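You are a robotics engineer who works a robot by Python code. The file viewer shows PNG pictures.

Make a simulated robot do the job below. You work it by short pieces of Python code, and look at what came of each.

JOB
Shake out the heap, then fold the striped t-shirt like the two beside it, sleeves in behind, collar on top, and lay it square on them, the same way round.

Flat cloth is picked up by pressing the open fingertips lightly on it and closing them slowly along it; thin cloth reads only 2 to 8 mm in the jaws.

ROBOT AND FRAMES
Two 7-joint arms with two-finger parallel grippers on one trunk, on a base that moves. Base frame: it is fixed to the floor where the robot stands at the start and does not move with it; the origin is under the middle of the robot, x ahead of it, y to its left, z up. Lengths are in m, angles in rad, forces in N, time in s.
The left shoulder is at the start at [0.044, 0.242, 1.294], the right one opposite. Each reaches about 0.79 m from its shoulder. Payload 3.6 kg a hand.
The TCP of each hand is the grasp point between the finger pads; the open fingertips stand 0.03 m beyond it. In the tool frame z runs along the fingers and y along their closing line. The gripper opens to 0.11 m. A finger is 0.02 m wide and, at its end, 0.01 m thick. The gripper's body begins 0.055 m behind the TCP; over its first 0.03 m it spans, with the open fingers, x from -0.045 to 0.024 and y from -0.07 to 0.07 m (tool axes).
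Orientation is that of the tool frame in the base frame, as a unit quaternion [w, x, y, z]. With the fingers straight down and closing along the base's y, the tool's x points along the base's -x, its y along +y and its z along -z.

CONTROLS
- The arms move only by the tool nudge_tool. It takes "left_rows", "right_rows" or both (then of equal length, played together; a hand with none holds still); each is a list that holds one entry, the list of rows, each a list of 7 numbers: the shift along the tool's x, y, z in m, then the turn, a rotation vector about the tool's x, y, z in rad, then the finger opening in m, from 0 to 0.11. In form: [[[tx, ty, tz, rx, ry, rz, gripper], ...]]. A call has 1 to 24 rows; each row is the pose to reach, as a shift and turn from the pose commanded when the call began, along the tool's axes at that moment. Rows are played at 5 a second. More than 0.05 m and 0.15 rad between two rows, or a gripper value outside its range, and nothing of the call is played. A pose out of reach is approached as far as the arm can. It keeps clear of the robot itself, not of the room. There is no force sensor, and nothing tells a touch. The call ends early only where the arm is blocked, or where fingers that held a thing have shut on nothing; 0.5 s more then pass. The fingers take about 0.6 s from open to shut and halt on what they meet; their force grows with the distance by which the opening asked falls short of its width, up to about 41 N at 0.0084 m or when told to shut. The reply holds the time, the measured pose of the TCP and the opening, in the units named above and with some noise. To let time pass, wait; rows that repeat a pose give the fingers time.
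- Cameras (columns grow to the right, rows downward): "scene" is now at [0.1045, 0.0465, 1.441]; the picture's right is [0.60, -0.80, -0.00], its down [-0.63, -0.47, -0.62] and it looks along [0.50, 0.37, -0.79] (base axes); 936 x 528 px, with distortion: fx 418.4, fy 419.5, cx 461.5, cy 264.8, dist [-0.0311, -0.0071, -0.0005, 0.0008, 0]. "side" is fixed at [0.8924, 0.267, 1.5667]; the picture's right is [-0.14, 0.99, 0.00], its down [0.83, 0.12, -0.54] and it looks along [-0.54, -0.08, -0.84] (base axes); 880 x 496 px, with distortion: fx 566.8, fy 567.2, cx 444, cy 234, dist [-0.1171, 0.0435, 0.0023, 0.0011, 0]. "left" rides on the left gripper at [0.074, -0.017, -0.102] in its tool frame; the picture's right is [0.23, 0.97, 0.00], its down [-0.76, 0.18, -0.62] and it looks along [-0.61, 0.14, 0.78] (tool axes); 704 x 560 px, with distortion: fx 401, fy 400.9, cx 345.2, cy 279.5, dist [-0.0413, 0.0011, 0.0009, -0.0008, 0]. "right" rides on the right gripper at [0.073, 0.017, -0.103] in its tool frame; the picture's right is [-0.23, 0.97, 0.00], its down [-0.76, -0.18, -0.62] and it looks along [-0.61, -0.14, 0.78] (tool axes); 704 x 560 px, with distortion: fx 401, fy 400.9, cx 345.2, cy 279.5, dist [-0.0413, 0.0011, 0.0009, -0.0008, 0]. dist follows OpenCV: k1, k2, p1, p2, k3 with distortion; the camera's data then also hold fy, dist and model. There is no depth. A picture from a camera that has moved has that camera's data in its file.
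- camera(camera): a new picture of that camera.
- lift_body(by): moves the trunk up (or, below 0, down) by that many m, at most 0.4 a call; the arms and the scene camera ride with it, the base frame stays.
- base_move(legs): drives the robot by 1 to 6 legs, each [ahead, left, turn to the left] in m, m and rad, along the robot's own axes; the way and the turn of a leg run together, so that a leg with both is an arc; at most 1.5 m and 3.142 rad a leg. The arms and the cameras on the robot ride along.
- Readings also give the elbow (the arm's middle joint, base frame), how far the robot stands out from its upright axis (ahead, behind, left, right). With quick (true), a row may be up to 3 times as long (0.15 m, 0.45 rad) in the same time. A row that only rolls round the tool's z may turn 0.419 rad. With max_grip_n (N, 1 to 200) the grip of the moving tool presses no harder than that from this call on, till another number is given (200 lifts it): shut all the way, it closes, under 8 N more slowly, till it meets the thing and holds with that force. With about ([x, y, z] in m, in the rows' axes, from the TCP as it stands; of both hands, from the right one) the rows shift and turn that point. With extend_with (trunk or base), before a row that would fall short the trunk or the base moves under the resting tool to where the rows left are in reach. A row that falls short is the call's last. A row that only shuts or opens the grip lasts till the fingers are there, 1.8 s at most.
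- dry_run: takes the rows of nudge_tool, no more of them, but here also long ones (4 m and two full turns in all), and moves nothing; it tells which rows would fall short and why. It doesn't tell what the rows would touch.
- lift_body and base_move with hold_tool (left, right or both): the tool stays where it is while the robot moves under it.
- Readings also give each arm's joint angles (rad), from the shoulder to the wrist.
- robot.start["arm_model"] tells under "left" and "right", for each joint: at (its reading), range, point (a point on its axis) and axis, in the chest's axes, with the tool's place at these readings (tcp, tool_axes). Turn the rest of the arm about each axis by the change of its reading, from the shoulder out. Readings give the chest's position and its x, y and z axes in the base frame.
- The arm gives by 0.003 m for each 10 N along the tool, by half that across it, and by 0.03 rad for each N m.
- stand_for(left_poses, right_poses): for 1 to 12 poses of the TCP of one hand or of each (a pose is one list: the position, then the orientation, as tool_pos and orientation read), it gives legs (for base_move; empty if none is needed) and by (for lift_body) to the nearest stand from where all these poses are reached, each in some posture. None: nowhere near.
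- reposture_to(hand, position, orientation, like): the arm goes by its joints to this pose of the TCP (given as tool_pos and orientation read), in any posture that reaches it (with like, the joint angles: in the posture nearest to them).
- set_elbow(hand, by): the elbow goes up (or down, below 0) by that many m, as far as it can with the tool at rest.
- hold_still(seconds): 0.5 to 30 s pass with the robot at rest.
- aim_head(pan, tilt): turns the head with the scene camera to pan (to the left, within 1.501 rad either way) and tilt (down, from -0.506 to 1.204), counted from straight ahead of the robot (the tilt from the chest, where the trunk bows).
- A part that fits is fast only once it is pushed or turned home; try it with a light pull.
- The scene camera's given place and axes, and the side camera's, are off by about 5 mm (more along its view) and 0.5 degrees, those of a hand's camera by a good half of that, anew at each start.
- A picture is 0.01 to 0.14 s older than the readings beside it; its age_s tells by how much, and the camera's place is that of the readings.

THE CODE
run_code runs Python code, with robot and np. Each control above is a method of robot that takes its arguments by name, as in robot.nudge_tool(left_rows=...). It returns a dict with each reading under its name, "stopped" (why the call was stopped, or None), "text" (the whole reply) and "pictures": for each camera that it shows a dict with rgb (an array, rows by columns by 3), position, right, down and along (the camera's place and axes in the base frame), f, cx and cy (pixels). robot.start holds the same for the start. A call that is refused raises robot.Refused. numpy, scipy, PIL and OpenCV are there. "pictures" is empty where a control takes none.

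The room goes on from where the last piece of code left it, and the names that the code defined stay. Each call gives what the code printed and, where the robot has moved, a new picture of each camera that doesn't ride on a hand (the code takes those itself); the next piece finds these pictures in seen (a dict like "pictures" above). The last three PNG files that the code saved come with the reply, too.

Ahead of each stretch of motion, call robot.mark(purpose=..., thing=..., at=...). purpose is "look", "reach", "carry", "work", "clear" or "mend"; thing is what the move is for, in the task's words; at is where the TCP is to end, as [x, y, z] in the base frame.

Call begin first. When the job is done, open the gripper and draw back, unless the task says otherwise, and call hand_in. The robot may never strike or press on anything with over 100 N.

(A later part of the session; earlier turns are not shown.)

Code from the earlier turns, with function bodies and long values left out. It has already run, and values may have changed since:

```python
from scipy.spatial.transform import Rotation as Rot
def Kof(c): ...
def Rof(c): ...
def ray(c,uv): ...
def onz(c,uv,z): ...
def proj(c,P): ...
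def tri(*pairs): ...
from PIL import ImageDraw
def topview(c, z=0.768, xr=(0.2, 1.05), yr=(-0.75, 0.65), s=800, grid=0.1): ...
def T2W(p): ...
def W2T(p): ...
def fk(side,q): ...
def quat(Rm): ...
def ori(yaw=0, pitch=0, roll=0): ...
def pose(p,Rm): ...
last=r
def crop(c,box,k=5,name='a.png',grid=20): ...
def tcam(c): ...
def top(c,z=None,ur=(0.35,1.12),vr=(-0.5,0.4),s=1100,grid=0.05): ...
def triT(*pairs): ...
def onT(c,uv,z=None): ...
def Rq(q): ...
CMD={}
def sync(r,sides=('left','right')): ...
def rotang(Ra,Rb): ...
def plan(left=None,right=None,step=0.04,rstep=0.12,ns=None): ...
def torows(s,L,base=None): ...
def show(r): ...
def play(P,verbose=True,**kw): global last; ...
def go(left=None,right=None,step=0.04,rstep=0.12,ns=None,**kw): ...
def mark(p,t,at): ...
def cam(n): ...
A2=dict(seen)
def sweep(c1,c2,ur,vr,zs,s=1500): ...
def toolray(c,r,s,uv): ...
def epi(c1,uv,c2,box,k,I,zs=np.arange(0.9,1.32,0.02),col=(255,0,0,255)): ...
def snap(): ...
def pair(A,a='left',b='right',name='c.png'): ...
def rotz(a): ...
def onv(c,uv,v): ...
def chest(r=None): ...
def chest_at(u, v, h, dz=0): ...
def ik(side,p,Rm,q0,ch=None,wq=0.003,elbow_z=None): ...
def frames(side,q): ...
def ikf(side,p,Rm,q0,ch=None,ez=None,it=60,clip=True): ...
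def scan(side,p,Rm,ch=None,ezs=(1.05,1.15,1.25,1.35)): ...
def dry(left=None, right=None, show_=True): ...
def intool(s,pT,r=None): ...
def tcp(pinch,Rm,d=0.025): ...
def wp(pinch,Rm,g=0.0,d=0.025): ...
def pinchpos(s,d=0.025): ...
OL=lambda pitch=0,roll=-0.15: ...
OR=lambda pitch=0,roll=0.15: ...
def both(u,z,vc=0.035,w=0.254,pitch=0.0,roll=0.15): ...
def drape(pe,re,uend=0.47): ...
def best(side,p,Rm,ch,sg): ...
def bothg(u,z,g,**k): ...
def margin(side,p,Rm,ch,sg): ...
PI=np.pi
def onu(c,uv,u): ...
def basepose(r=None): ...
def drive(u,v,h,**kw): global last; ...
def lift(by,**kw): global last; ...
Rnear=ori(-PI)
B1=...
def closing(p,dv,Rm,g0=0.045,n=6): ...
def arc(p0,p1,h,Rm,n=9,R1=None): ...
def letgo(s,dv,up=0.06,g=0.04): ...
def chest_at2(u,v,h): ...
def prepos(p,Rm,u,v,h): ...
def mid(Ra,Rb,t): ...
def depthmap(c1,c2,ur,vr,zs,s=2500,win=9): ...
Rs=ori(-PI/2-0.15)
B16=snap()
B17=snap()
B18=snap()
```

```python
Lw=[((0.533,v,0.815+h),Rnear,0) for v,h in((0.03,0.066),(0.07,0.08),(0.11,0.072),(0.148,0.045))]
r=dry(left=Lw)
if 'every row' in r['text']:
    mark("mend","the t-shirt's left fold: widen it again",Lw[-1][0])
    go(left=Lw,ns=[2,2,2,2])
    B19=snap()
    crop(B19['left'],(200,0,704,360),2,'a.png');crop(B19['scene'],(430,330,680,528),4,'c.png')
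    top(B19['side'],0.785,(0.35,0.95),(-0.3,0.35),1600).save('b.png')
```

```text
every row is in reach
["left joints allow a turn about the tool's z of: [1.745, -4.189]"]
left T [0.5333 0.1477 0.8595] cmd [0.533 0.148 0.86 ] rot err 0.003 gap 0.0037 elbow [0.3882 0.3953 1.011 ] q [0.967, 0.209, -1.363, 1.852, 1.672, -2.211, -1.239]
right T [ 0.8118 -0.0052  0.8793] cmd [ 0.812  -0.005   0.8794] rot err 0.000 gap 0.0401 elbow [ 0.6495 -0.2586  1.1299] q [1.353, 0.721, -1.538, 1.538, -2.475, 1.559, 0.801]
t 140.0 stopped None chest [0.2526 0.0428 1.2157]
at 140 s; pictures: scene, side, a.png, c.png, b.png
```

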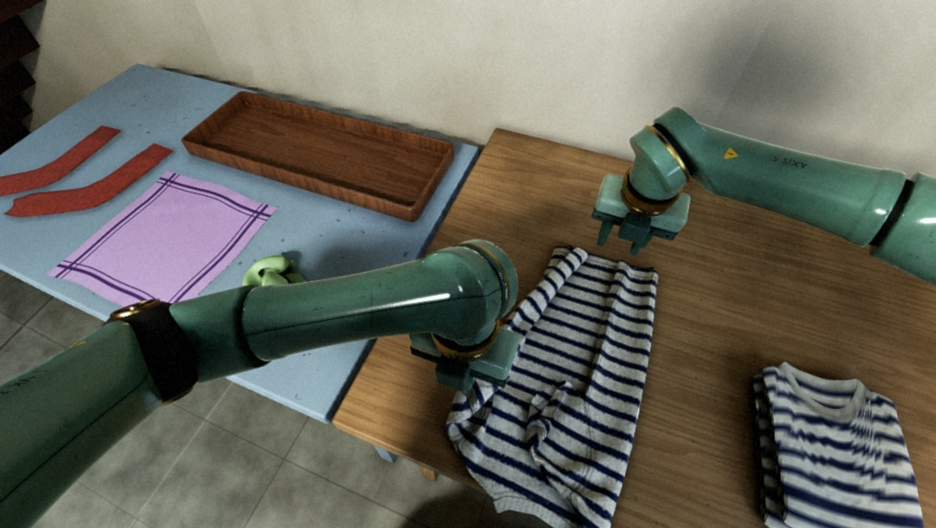

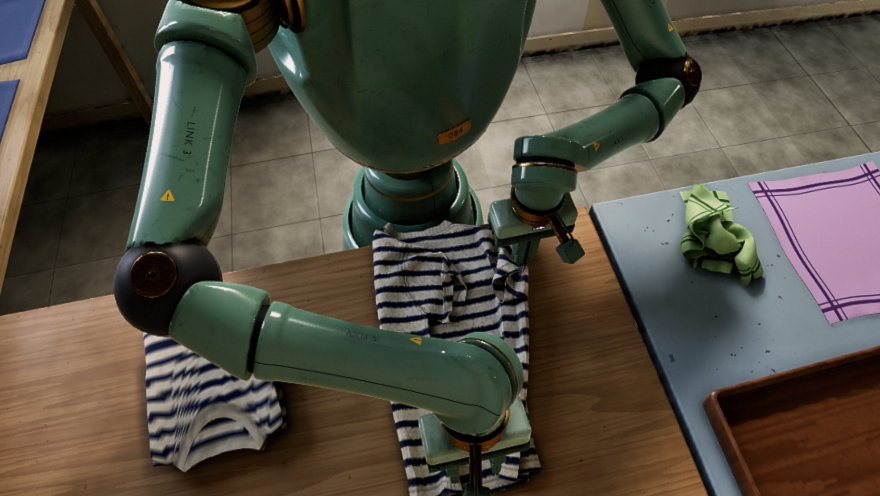

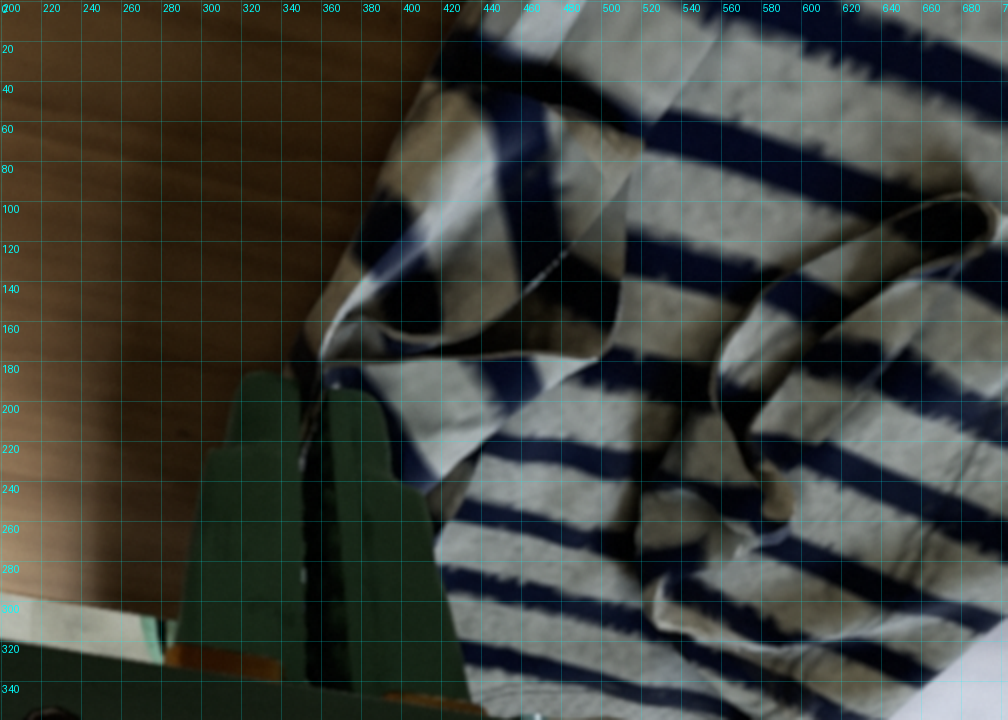

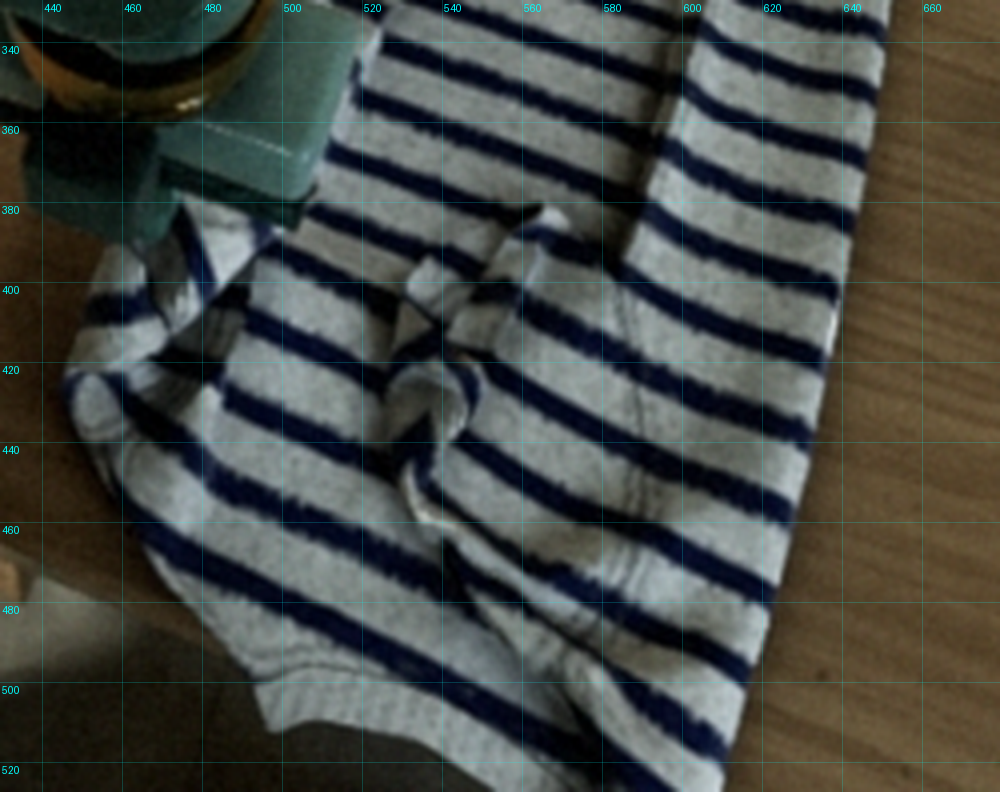

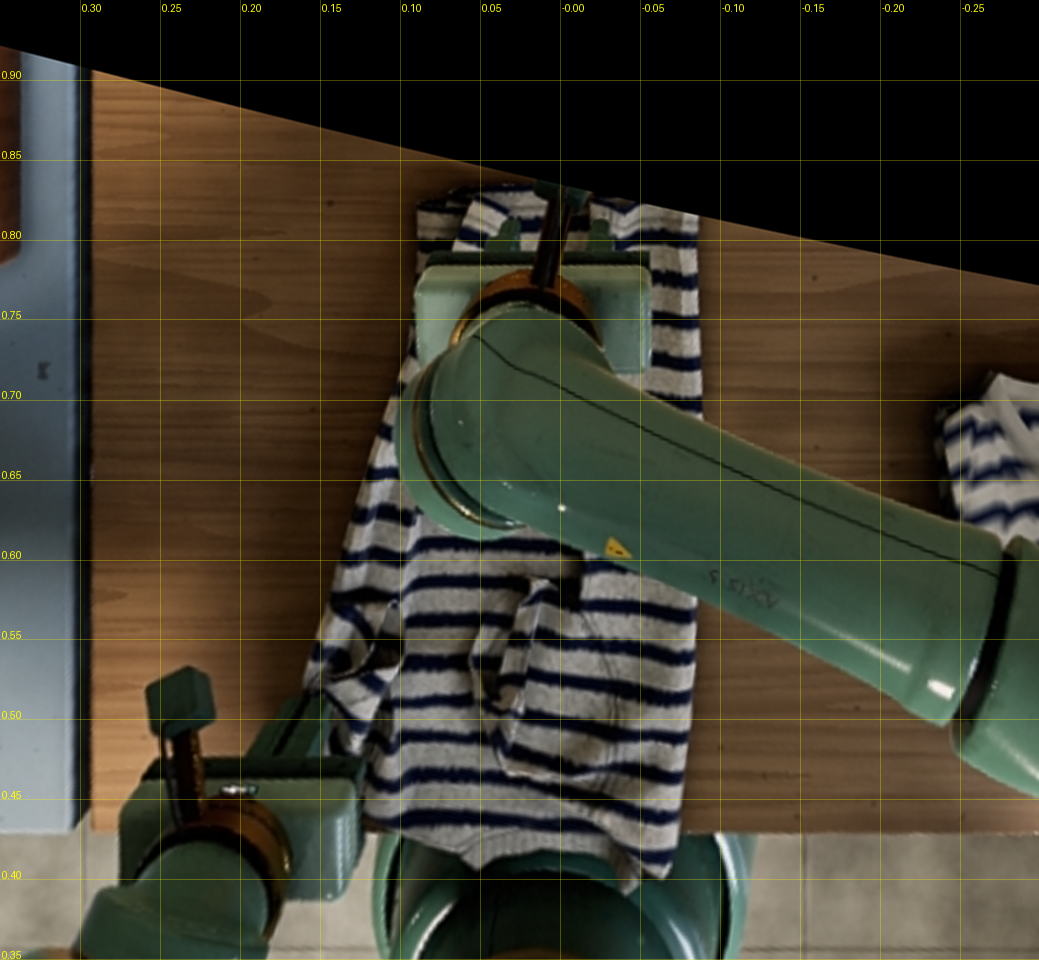

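```python
Lw=[((0.531,v,0.815+h),Rnear,0) for v,h in((0.112,0.07),(0.072,0.078),(0.042,0.064),(0.028,0.045),(0.025,0.03))]
r=dry(left=Lw)
if 'every row' in r['text']:
    mark("work","fold the t-shirt's left side and sleeve in behind",Lw[-1][0])
    go(left=Lw,ns=[2,2,2,1,1])
    B20=snap()
    top(B20['left'],0.79,(0.38,0.62),(-0.11,0.13),4000,0.02).save('a.png');crop(B20['scene'],(430,330,680,528),4,'c.png')
    top(B20['side'],0.785,(0.35,0.95),(-0.3,0.35),1600).save('b.png')
```

```text
every row is in reach
["left joints allow a turn about the tool's z of: [1.745, -4.014]"]
left T [0.5313 0.0247 0.8443] cmd [0.531 0.025 0.845] rot err 0.003 gap 0.0037 elbow [0.4156 0.2875 1.005 ] q [0.93, -0.143, -1.47, 1.576, 1.566, -2.176, -1.15]
right T [ 0.8119 -0.0053  0.8794] cmd [ 0.812  -0.005   0.8794] rot err 0.000 gap 0.0401 elbow [ 0.6495 -0.2586  1.1299] q [1.354, 0.721, -1.538, 1.539, -2.475, 1.559, 0.801]
t 142.6 stopped None chest [0.2526 0.0425 1.2155]
at 143 s; pictures: scene, side, a.png, c.png, b.png
```

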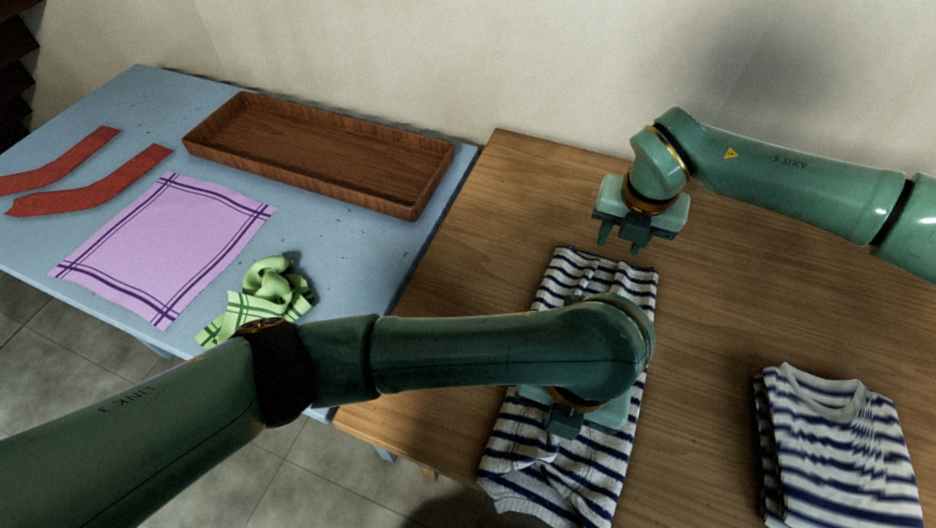

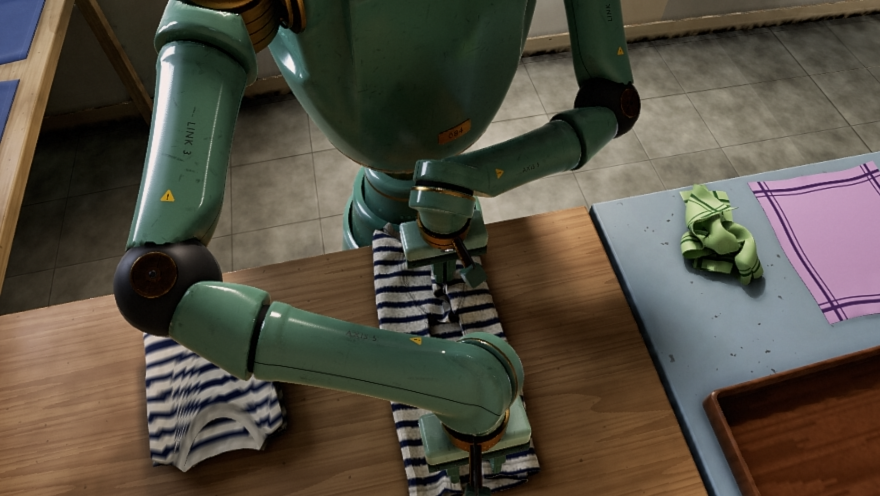

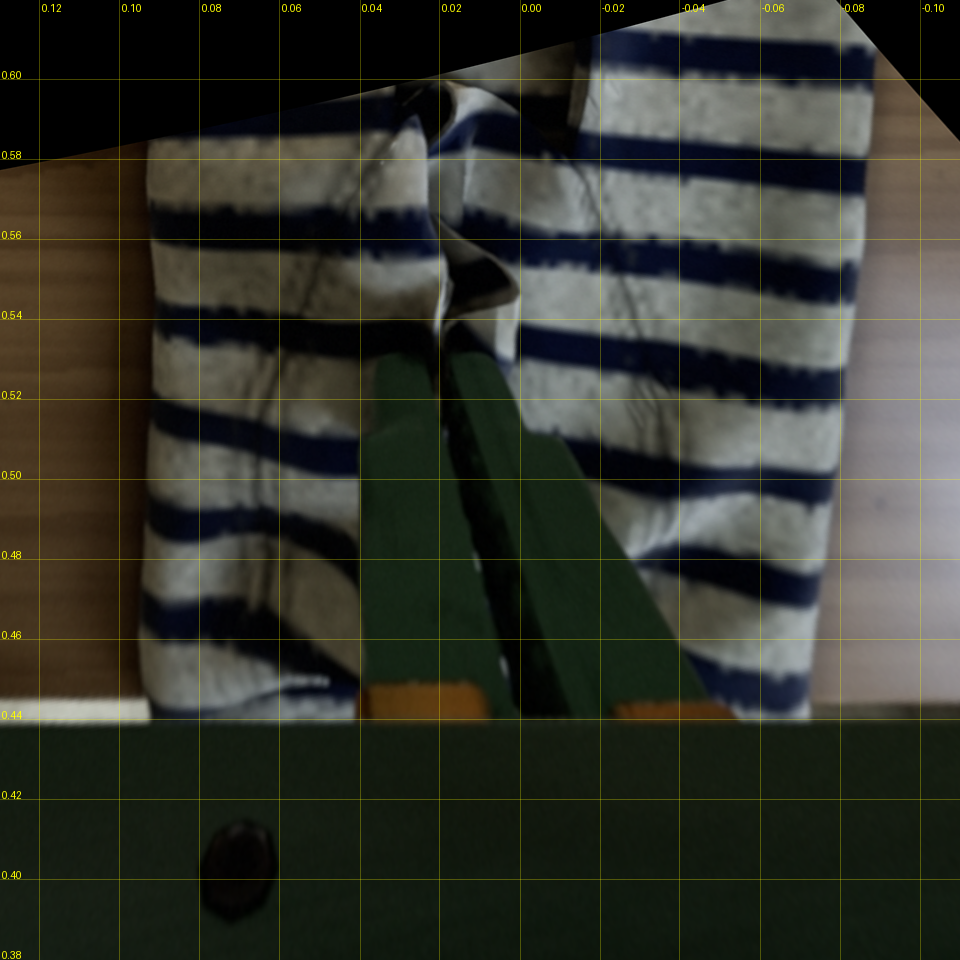

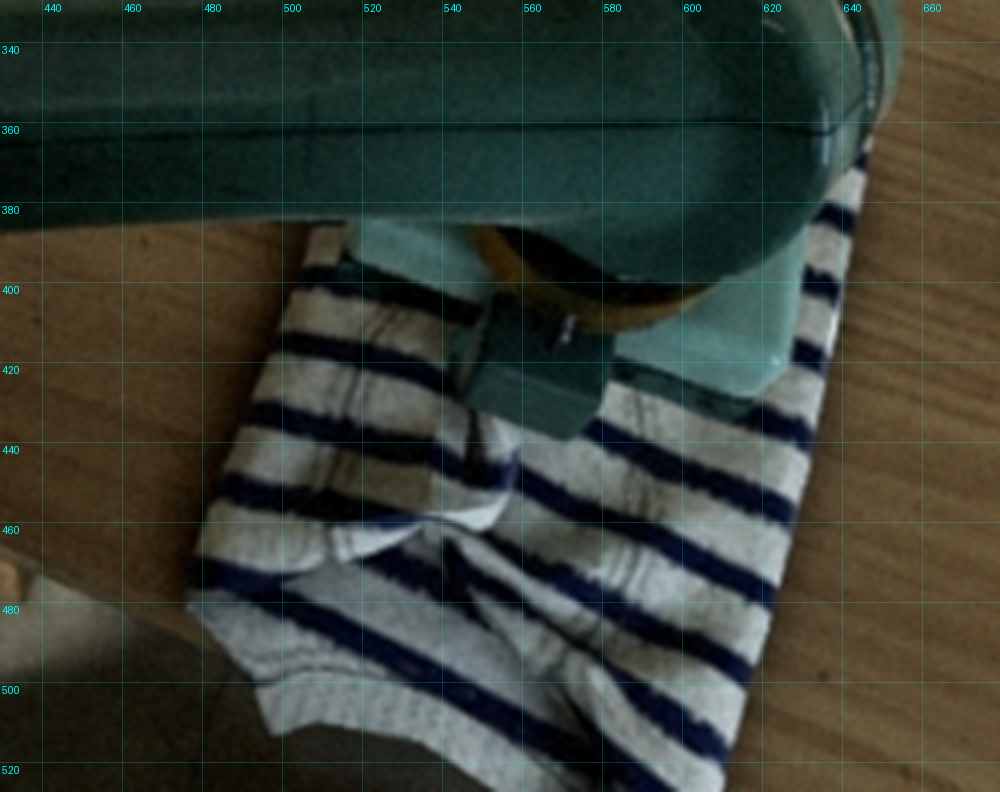

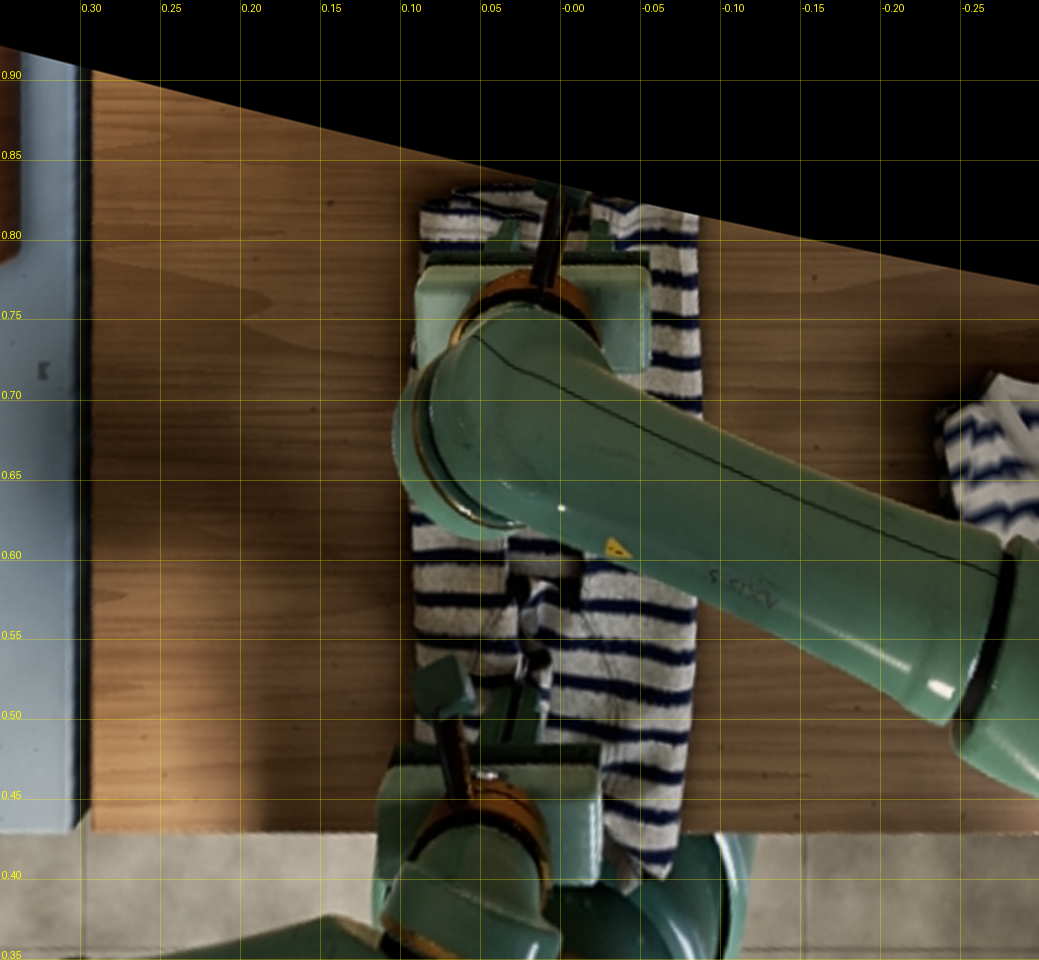

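```python
mark("clear","the t-shirt's left sleeve",(0.52,0.03,0.90))
go(left=[((0.531,0.024,0.834),Rnear,0),((0.531,0.020,0.833),Rnear,0.014),((0.531,0.015,0.833),Rnear,0.03),((0.531,0.015,0.85),Rnear,0.035),((0.525,0.025,0.90),Rnear,0.05)],ns=[1,1,1,1,2])
B21=snap()
top(B21['left'],0.79,(0.36,0.62),(-0.11,0.13),4000,0.02).save('a.png')
def GL(pitch,toe=0.15,yaw=0): return rotz(yaw-toe)@ori(-PI/2,pitch)
def GR(pitch,toe=0.15,yaw=0): return rotz(yaw+toe)@ori(PI/2,pitch)
for ub in (-0.08,-0.04,0.0):
    ch=chest_at2(ub,0.005,0)
    print(ub,best('left',tcp((0.41,0.076,0.77),GL(0.9,0),0.03),GL(0.9,0),ch,-1),best('right',tcp((0.41,-0.056,0.77),GR(0.9,0),0.03),GR(0.9,0),ch,-1),best('right',tcp((0.41,-0.056,0.77),GR(0.9,0),0.03),GR(0.9,0),ch,1))
print('suitcase',triT((B1['scene'],(778,160)),(A2['scene'],(893,265))),triT((B1['scene'],(712,199)),(A2['scene'],(815,287))))
print(onT(B1['scene'],[(778,160),(893,128),(936,92),(905,125)],0.88))
```

```text
["left joints allow a turn about the tool's z of: [2.094, -4.014]"]
left T [0.5245 0.0246 0.8999] cmd [0.525 0.025 0.9  ] rot err 0.003 gap 0.05 elbow [0.4387 0.2948 1.035 ] q [1.056, -0.148, -1.457, 1.693, 1.792, -2.3, -0.953]
right T [ 0.8118 -0.0054  0.8792] cmd [ 0.812  -0.005   0.8794] rot err 0.000 gap 0.0401 elbow [ 0.6495 -0.2586  1.1299] q [1.353, 0.719, -1.538, 1.538, -2.475, 1.557, 0.801]
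t 144.2 stopped None chest [0.2525 0.0425 1.216 ]
-0.08 (np.float64(0.7936106179640053), array([ 0.7 ,  0.39, -1.43,  1.72,  0.18, -1.54,  0.39]), array([0.15, 0.35, 0.97])) (np.float64(0.787663551269731), array([ 0.7 ,  0.4 , -1.43,  1.73,  0.18, -1.55,  0.4 ]), array([ 0.15, -0.33,  0.97])) (np.float64(0.4494949944542621), array([ 0.7 ,  0.4 , -1.43,  1.73,  2.41,  1.55,  2.63]), array([ 0.15, -0.33,  0.97]))
-0.04 (np.float64(0.6916647799965279), array([ 0.7 ,  0.42, -1.53,  1.82,  0.19, -1.67,  0.52]), array([0.18, 0.35, 0.97])) (np.float64(0.6852030747180253), array([ 0.7 ,  0.43, -1.53,  1.83,  0.19, -1.67,  0.53]), array([ 0.19, -0.33,  0.97])) (np.float64(0.5410544446526875), array([ 0.7 ,  0.43, -1.53,  1.83,  2.32,  1.67,  2.65]), array([ 0.19, -0.33,  0.97]))
0.0 (np.float64(0.6049658327627463), array([ 0.7 ,  0.44, -1.64,  1.91,  0.21, -1.8 ,  0.65]), array([0.22, 0.36, 0.97])) (np.float64(0.5994112981795716), array([ 0.7 ,  0.45, -1.64,  1.91,  0.21, -1.81,  0.66]), array([ 0.22, -0.34,  0.97])) (np.float64(0.5994818794696983), array([ 0.7 ,  0.45, -1.64,  1.91,  2.22,  1.81,  2.67]), array([ 0.22, -0.34,  0.97]))
suitcase (array([ 0.6869, -0.7453,  0.8943]), array([0.0002, 0.0002])) (array([ 0.7178, -0.6973,  0.7835]), array([0.0021, 0.0021]))
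[[ 0.6973 -0.7665  0.88  ]
 [ 0.6997 -1.0719  0.88  ]
 [ 0.7647 -1.3078  0.88  ]
 [ 0.6992 -1.1084  0.88  ]]
at 144 s; pictures: scene, side, a.png
```

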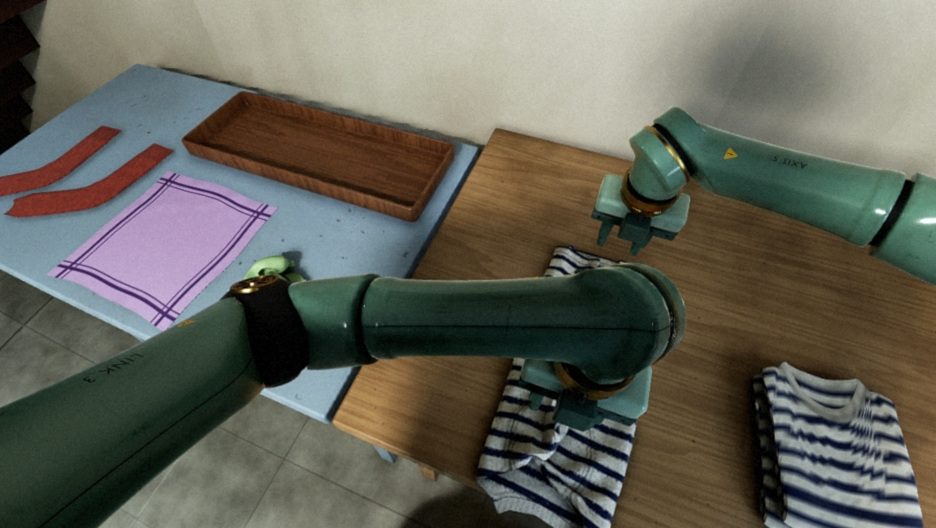

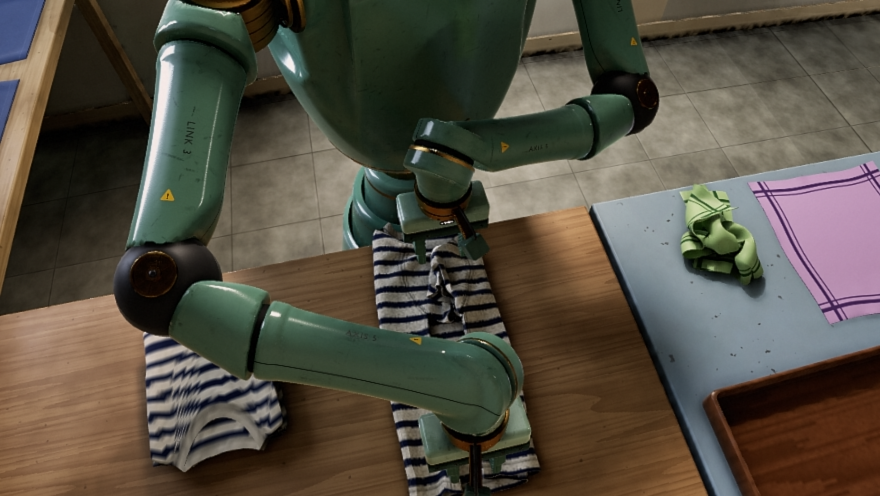

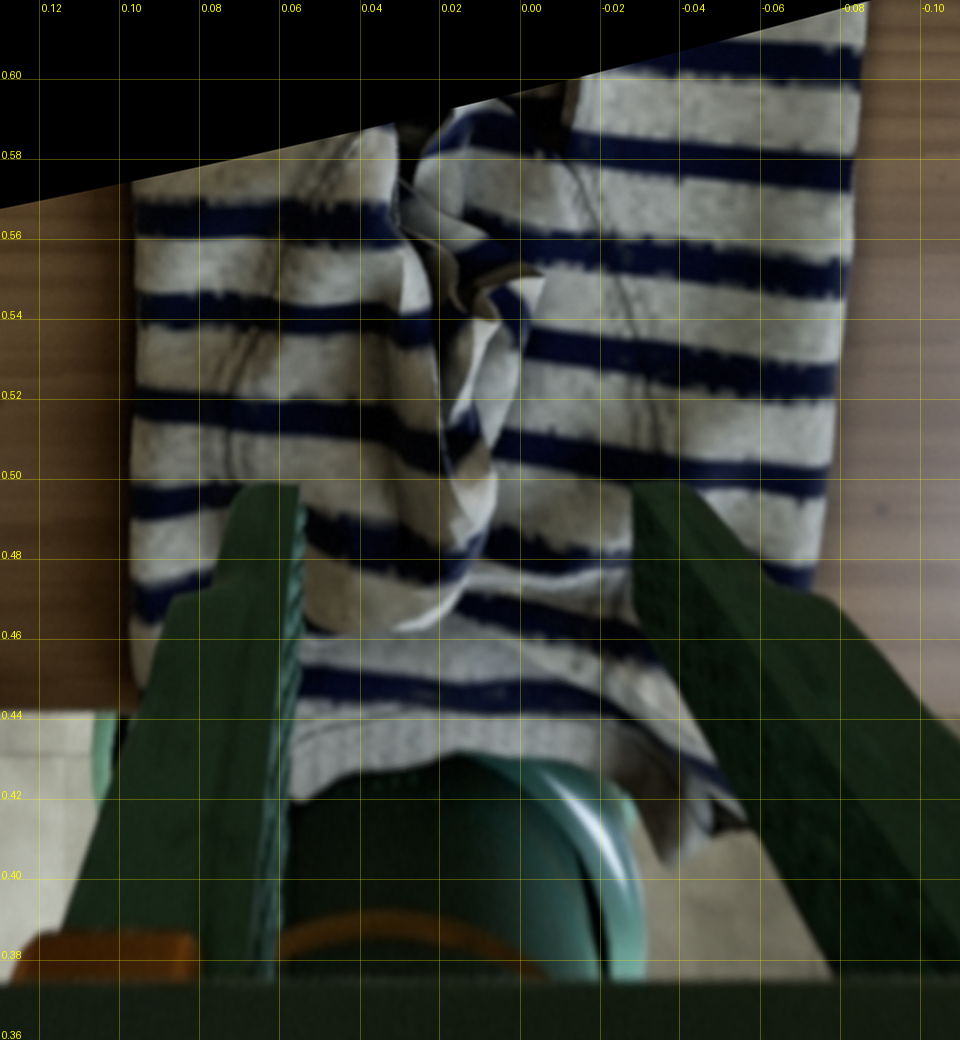

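```python
mark("reach","the t-shirt's shoulders",(0.38,0.076,0.84))
r=drive(-0.06,0.01,0.0);show(r)
C1=snap()
top(C1['side'],0.783,(0.35,0.95),(-0.45,0.2),1600).save('a.png')
q0=np.array(last['right_joint angles'])
pt=tcp((0.37,-0.10,0.86),GR(0.9,0),0.03)
q1,e,_=ikf('right',pt,GR(0.9,0),[0.75,0.5,-1.45,1.85,0.2,-1.55,0.4]);print(q1,e)
cp,cR=chest()
for t in np.linspace(0,1,11):
    a,b,pts=fk('right',q0*(1-t)+q1*t);print('%.1f'%t,W2T(cp+cR@a),W2T(cR@b[:,2]),W2T(cp+cR@(a+b@[0.09,0.017,-0.1])))
```

```text
base [-0.071  0.009  0.021] None
left T [ 0.2231 -0.1026  0.8995] cmd [ 0.2231 -0.1026  0.8995] rot err 0.000 gap 0.05 elbow [0.2373 0.1808 1.035 ] q [1.056, -0.15, -1.457, 1.688, 1.792, -2.3, -0.956]
right T [ 0.481  -0.2314  0.8791] cmd [ 0.481  -0.2314  0.8791] rot err 0.000 gap 0.0401 elbow [ 0.239  -0.4112  1.1301] q [1.353, 0.719, -1.538, 1.538, -2.475, 1.557, 0.801]
t 146.6 stopped None chest [-0.0256  0.0102  1.2161]
[ 0.656   0.6081 -1.3391  2.2069  0.3729 -1.8873  0.4252] 0.00016334261196725616
0.0 [ 0.4805 -0.231   0.8794] [ 0.1844 -0.0697 -0.9804] [ 0.5387 -0.271   0.9952]
0.1 [ 0.4562 -0.1449  0.8669] [ 0.1703  0.2853 -0.9432] [ 0.5244 -0.2065  0.9666]
0.2 [ 0.429  -0.0666  0.881 ] [ 0.1499  0.6061 -0.7811] [ 0.5023 -0.1512  0.9573]
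0.3 [ 0.4092 -0.008   0.9151] [ 0.1753  0.8307 -0.5283] [ 0.4801 -0.114   0.9613]
0.4 [0.4032 0.0243 0.9554] [ 0.2784  0.9248 -0.2589] [ 0.461  -0.0977  0.968 ]
0.5 [0.4103 0.0304 0.9858] [ 0.4529  0.8897 -0.057 ] [ 0.4433 -0.0999  0.9681]
0.6 [0.4225 0.016  0.9948] [0.655  0.7553 0.0172] [ 0.4213 -0.1145  0.9579]
0.7 [ 0.4284 -0.0106  0.9797] [ 0.8233  0.5654 -0.0495] [ 0.3898 -0.1348  0.9411]
0.8 [ 0.4185 -0.0418  0.9472] [ 0.906   0.3605 -0.2216] [ 0.3481 -0.1557  0.9256]
0.9 [ 0.3896 -0.0724  0.9095] [ 0.8851  0.1677 -0.434 ] [ 0.301  -0.1746  0.9197]
1.0 [ 0.3464 -0.1     0.8786] [ 0.7832 -0.     -0.6218] [ 0.2575 -0.19    0.9275]
at 147 s; pictures: scene, side, a.png
```

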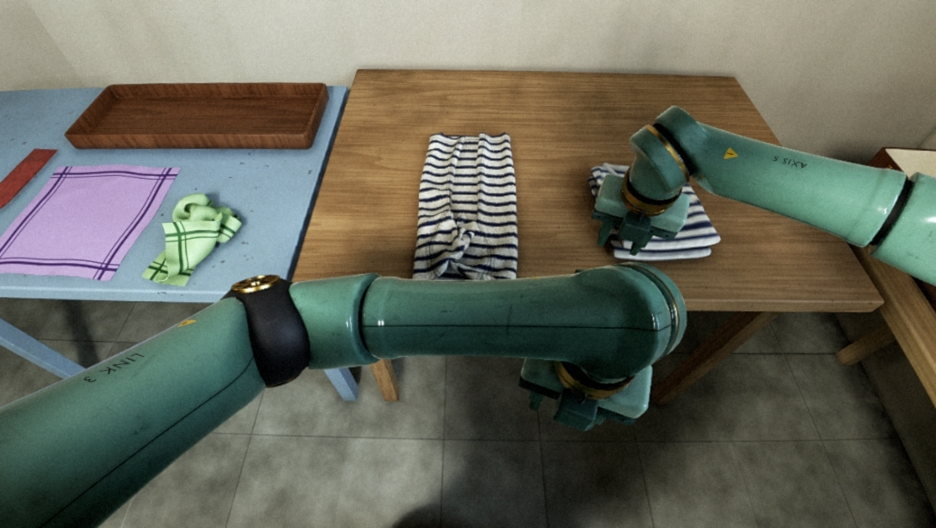

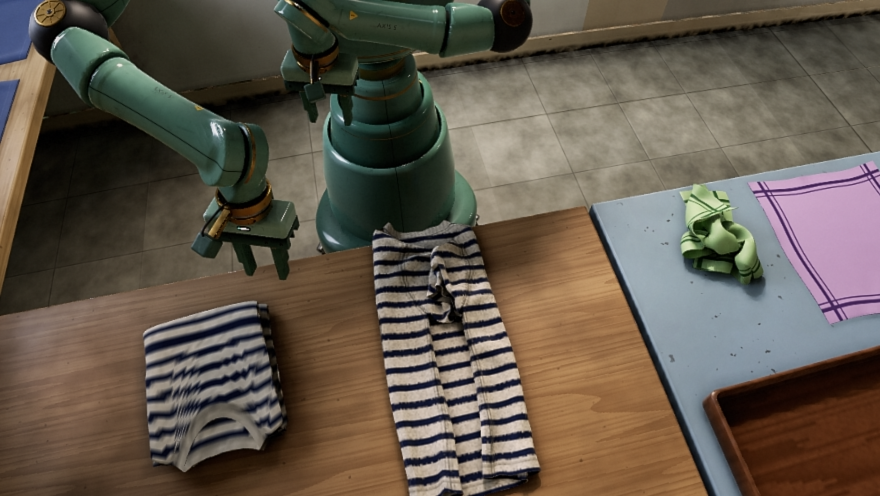

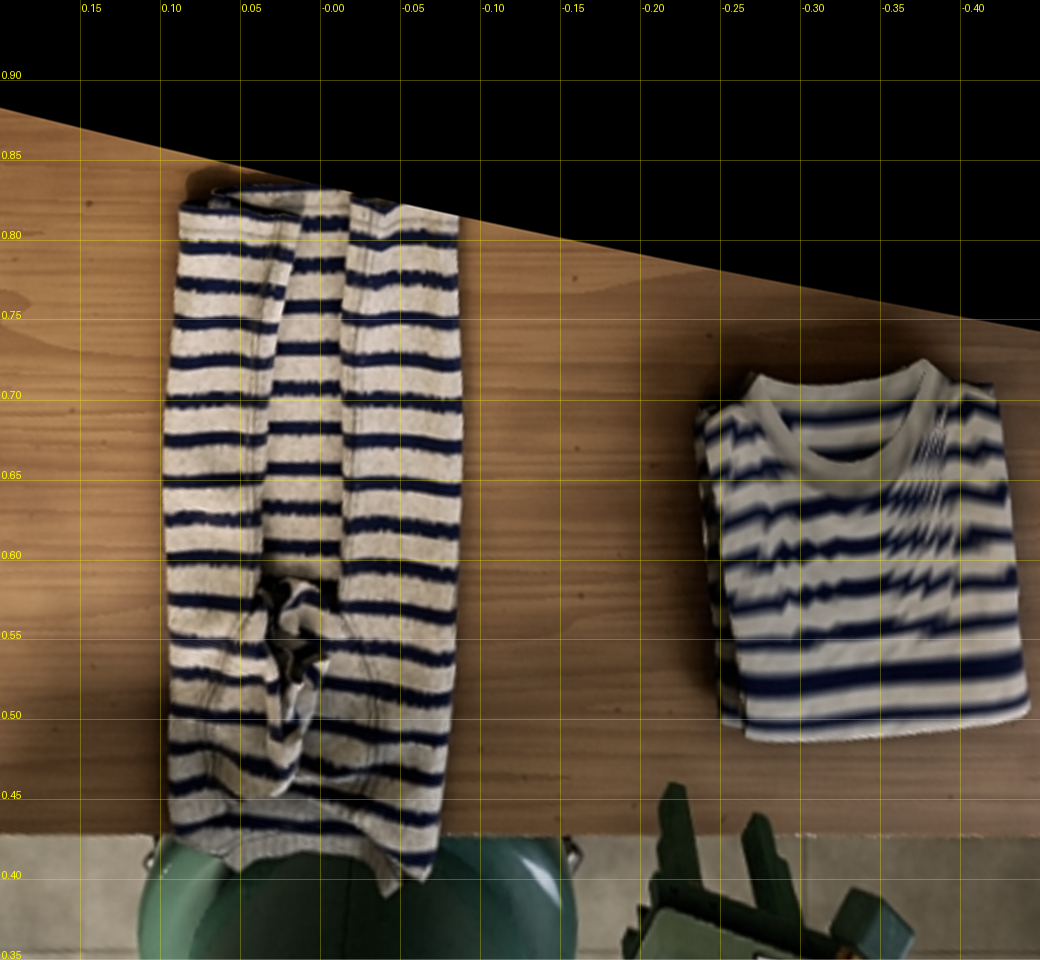

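```python
def HL(pitch,yaw=0,lean=0.12): return rotz(yaw)@ori(-PI/2,pitch)@Rot.from_rotvec([0,-lean,0]).as_matrix()
def HR(pitch,yaw=0,lean=0.12): return rotz(yaw)@ori(PI/2,pitch)@Rot.from_rotvec([0,-lean,0]).as_matrix()
Lw=[wp((0.30,0.05,0.86),mid(CMD['left'][1],HL(0.9),0.5),0.07,0.03),wp((0.36,0.17,0.83),HL(0.9),0.085,0.03)]
r=dry(left=Lw)
pt=tcp((0.385,-0.06,0.83),HR(0.9),0.03)
q1,e,_=ikf('right',pt,HR(0.9),[0.7,0.45,-1.45,1.85,0.2,-1.55,0.4],ez=1.0);print(q1,e)
for t in np.linspace(0,1,11):
    a,b,pts=fk('right',q0*(1-t)+q1*t);print('%.1f'%t,W2T(cp+cR@a),W2T(cR@b[:,2]),W2T(cp+cR@(a+b@[0.09,0.017,-0.1])))
if 'every row' in r['text']:
    mark("reach","the t-shirt's shoulders",Lw[-1][0])
    go(left=Lw,rstep=0.148,step=0.045)
    mark("reach","the t-shirt's shoulders",pt)
    r=robot.reposture_to(hand='right',position=[float(x) for x in T2W(pt)],orientation=quat(HR(0.9)),like=[float(x) for x in q1]);last=r
    sync(r,['right']);show(r);print(r['text'][-300:])
    C2=snap();pair(C2)
```

```text
every row is in reach
[ 0.8174  0.5671 -1.5391  2.0592  0.3079 -1.6522  0.4949] 7.391315877307381e-05
0.0 [ 0.4805 -0.231   0.8794] [ 0.1844 -0.0697 -0.9804] [ 0.5387 -0.271   0.9952]
0.1 [ 0.4577 -0.1517  0.8648] [ 0.1621  0.254  -0.9535] [ 0.5262 -0.2115  0.9654]
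0.2 [ 0.4321 -0.0779  0.8719] [ 0.1339  0.5532 -0.8222] [ 0.5065 -0.159   0.9511]
0.3 [ 0.4123 -0.0191  0.8964] [ 0.1439  0.7786 -0.6107] [ 0.486  -0.1204  0.9484]
0.4 [0.4042 0.0189 0.9276] [ 0.2221  0.8999 -0.3751] [ 0.4679 -0.0989  0.9494]
0.5 [0.4083 0.0349 0.9528] [ 0.369   0.9111 -0.1837] [ 0.4513 -0.0936  0.9465]
0.6 [0.4188 0.0318 0.9614] [ 0.5532  0.828  -0.0911] [ 0.4321 -0.1006  0.9358]
0.7 [0.4262 0.0152 0.9494] [ 0.7238  0.6795 -0.1191] [ 0.4055 -0.1152  0.9187]
0.8 [ 0.4215 -0.0091  0.9202] [ 0.8312  0.4966 -0.2498] [ 0.3693 -0.1328  0.901 ]
0.9 [ 0.3996 -0.0365  0.883 ] [ 0.8474  0.3044 -0.435 ] [ 0.3259 -0.1501  0.8898]
1.0 [ 0.3616 -0.0636  0.8485] [ 0.7776  0.1197 -0.6172] [ 0.2817 -0.1649  0.8902]
["left joints allow a turn about the tool's z of: [4.189, -2.443]"]
left T [0.3366 0.174  0.8492] cmd [0.3367 0.1736 0.8485] rot err 0.005 gap 0.085 elbow [0.0382 0.4452 0.9721] q [0.264, 0.737, -0.949, 2.213, 0.131, -1.321, -0.026]
right T [ 0.4808 -0.2313  0.8793] cmd [ 0.481  -0.2314  0.8791] rot err 0.000 gap 0.0401 elbow [ 0.239  -0.4112  1.1301] q [1.353, 0.719, -1.538, 1.538, -2.475, 1.557, 0.801]
t 149.9 stopped None chest [-0.0261  0.0105  1.2161]
left T [0.3368 0.174  0.8489] cmd [0.3367 0.1736 0.8485] rot err 0.007 gap 0.085 elbow [0.0382 0.4452 0.9721] q [0.265, 0.737, -0.951, 2.21, 0.131, -1.319, -0.03]
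right T [ 0.361  -0.0631  0.8487] cmd [ 0.361  -0.0631  0.8487] rot err 0.000 gap 0.0401 elbow [ 0.1711 -0.3707  0.994 ] q [0.777, 0.564, -1.494, 2.061, 0.295, -1.646, 0.456]
t 154.1 stopped None chest [-0.0266  0.0102  1.2163]
0.994]
trunk travel left (down, up): [-0.329, 0.434]
robot x, y, heading: [-0.0695, -0.0172, 0.383]
stands out: [0.47, 0.31, 0.51, 0.44]
chest position: [-0.0285, 0.0001, 1.2163]
chest axes: [[0.9227, 0.3655, -0.1227], [-0.3683, 0.9297, 0.0001], [0.1141, 0.0451, 0.9924]]
head pan, tilt: [0.0, 0.949]
at 154 s; pictures: scene, side, c.png
```

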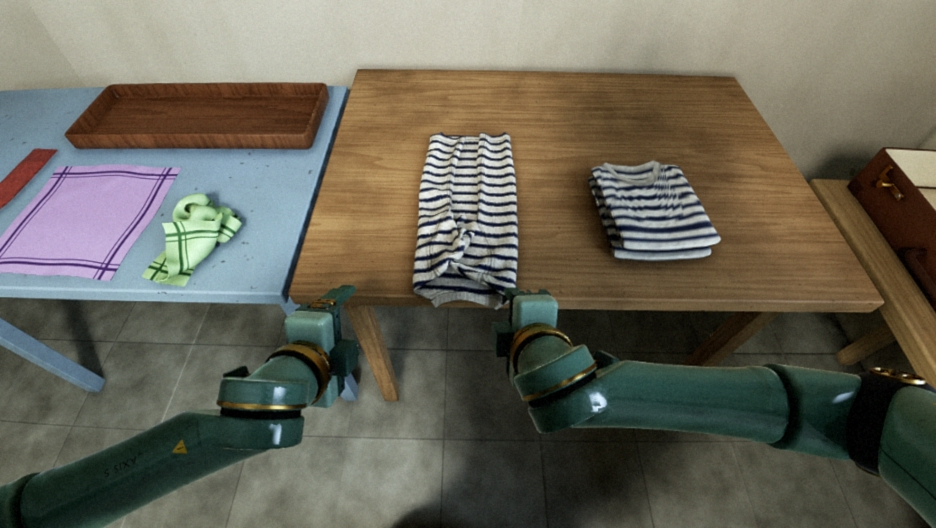

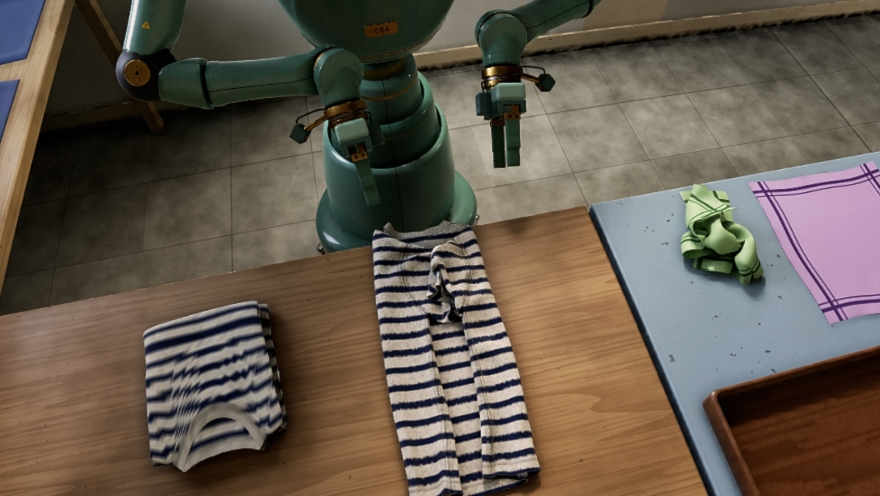

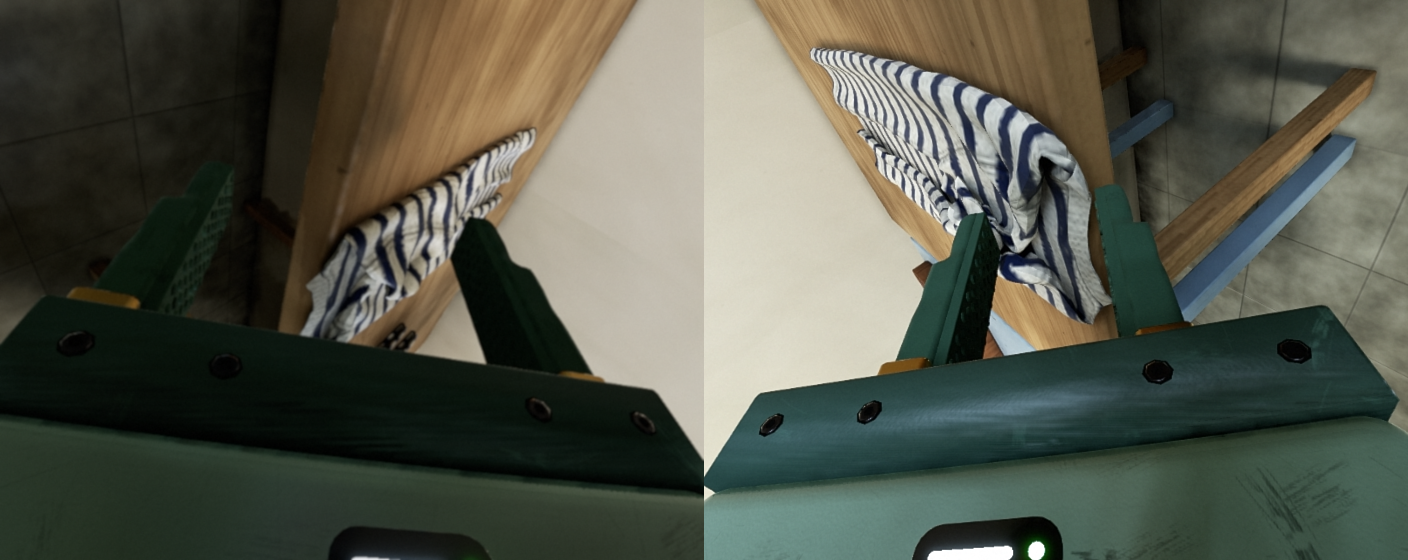

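```python
def overlay(c,box,k,lines,name):
    I=crop(c,box,k,None);d=ImageDraw.Draw(I,'RGBA')
    for P,col in lines:
        q=proj(c,T2W(P));d.line([((x-box[0]+.5)*k,(y-box[1]+.5)*k) for x,y in q],fill=col)
    if name: I.save(name)
    return I
vv=np.linspace(-0.35,0.29,60)
def edge(u,z): return np.c_[np.full(60,u),vv,np.full(60,z)]
LN=[(edge(0.42,0.775),(255,0,0,255)),(edge(0.42,0.75),(0,255,0,255))]
overlay(C2['right'],(250,60,470,350),4,LN,'a.png');overlay(C2['left'],(240,100,460,350),4,LN,'b.png')
overlay(C2['scene'],(390,230,550,330),6,LN,'c.png')
```

```text
at 154 s; pictures: a.png, b.png, c.png
```

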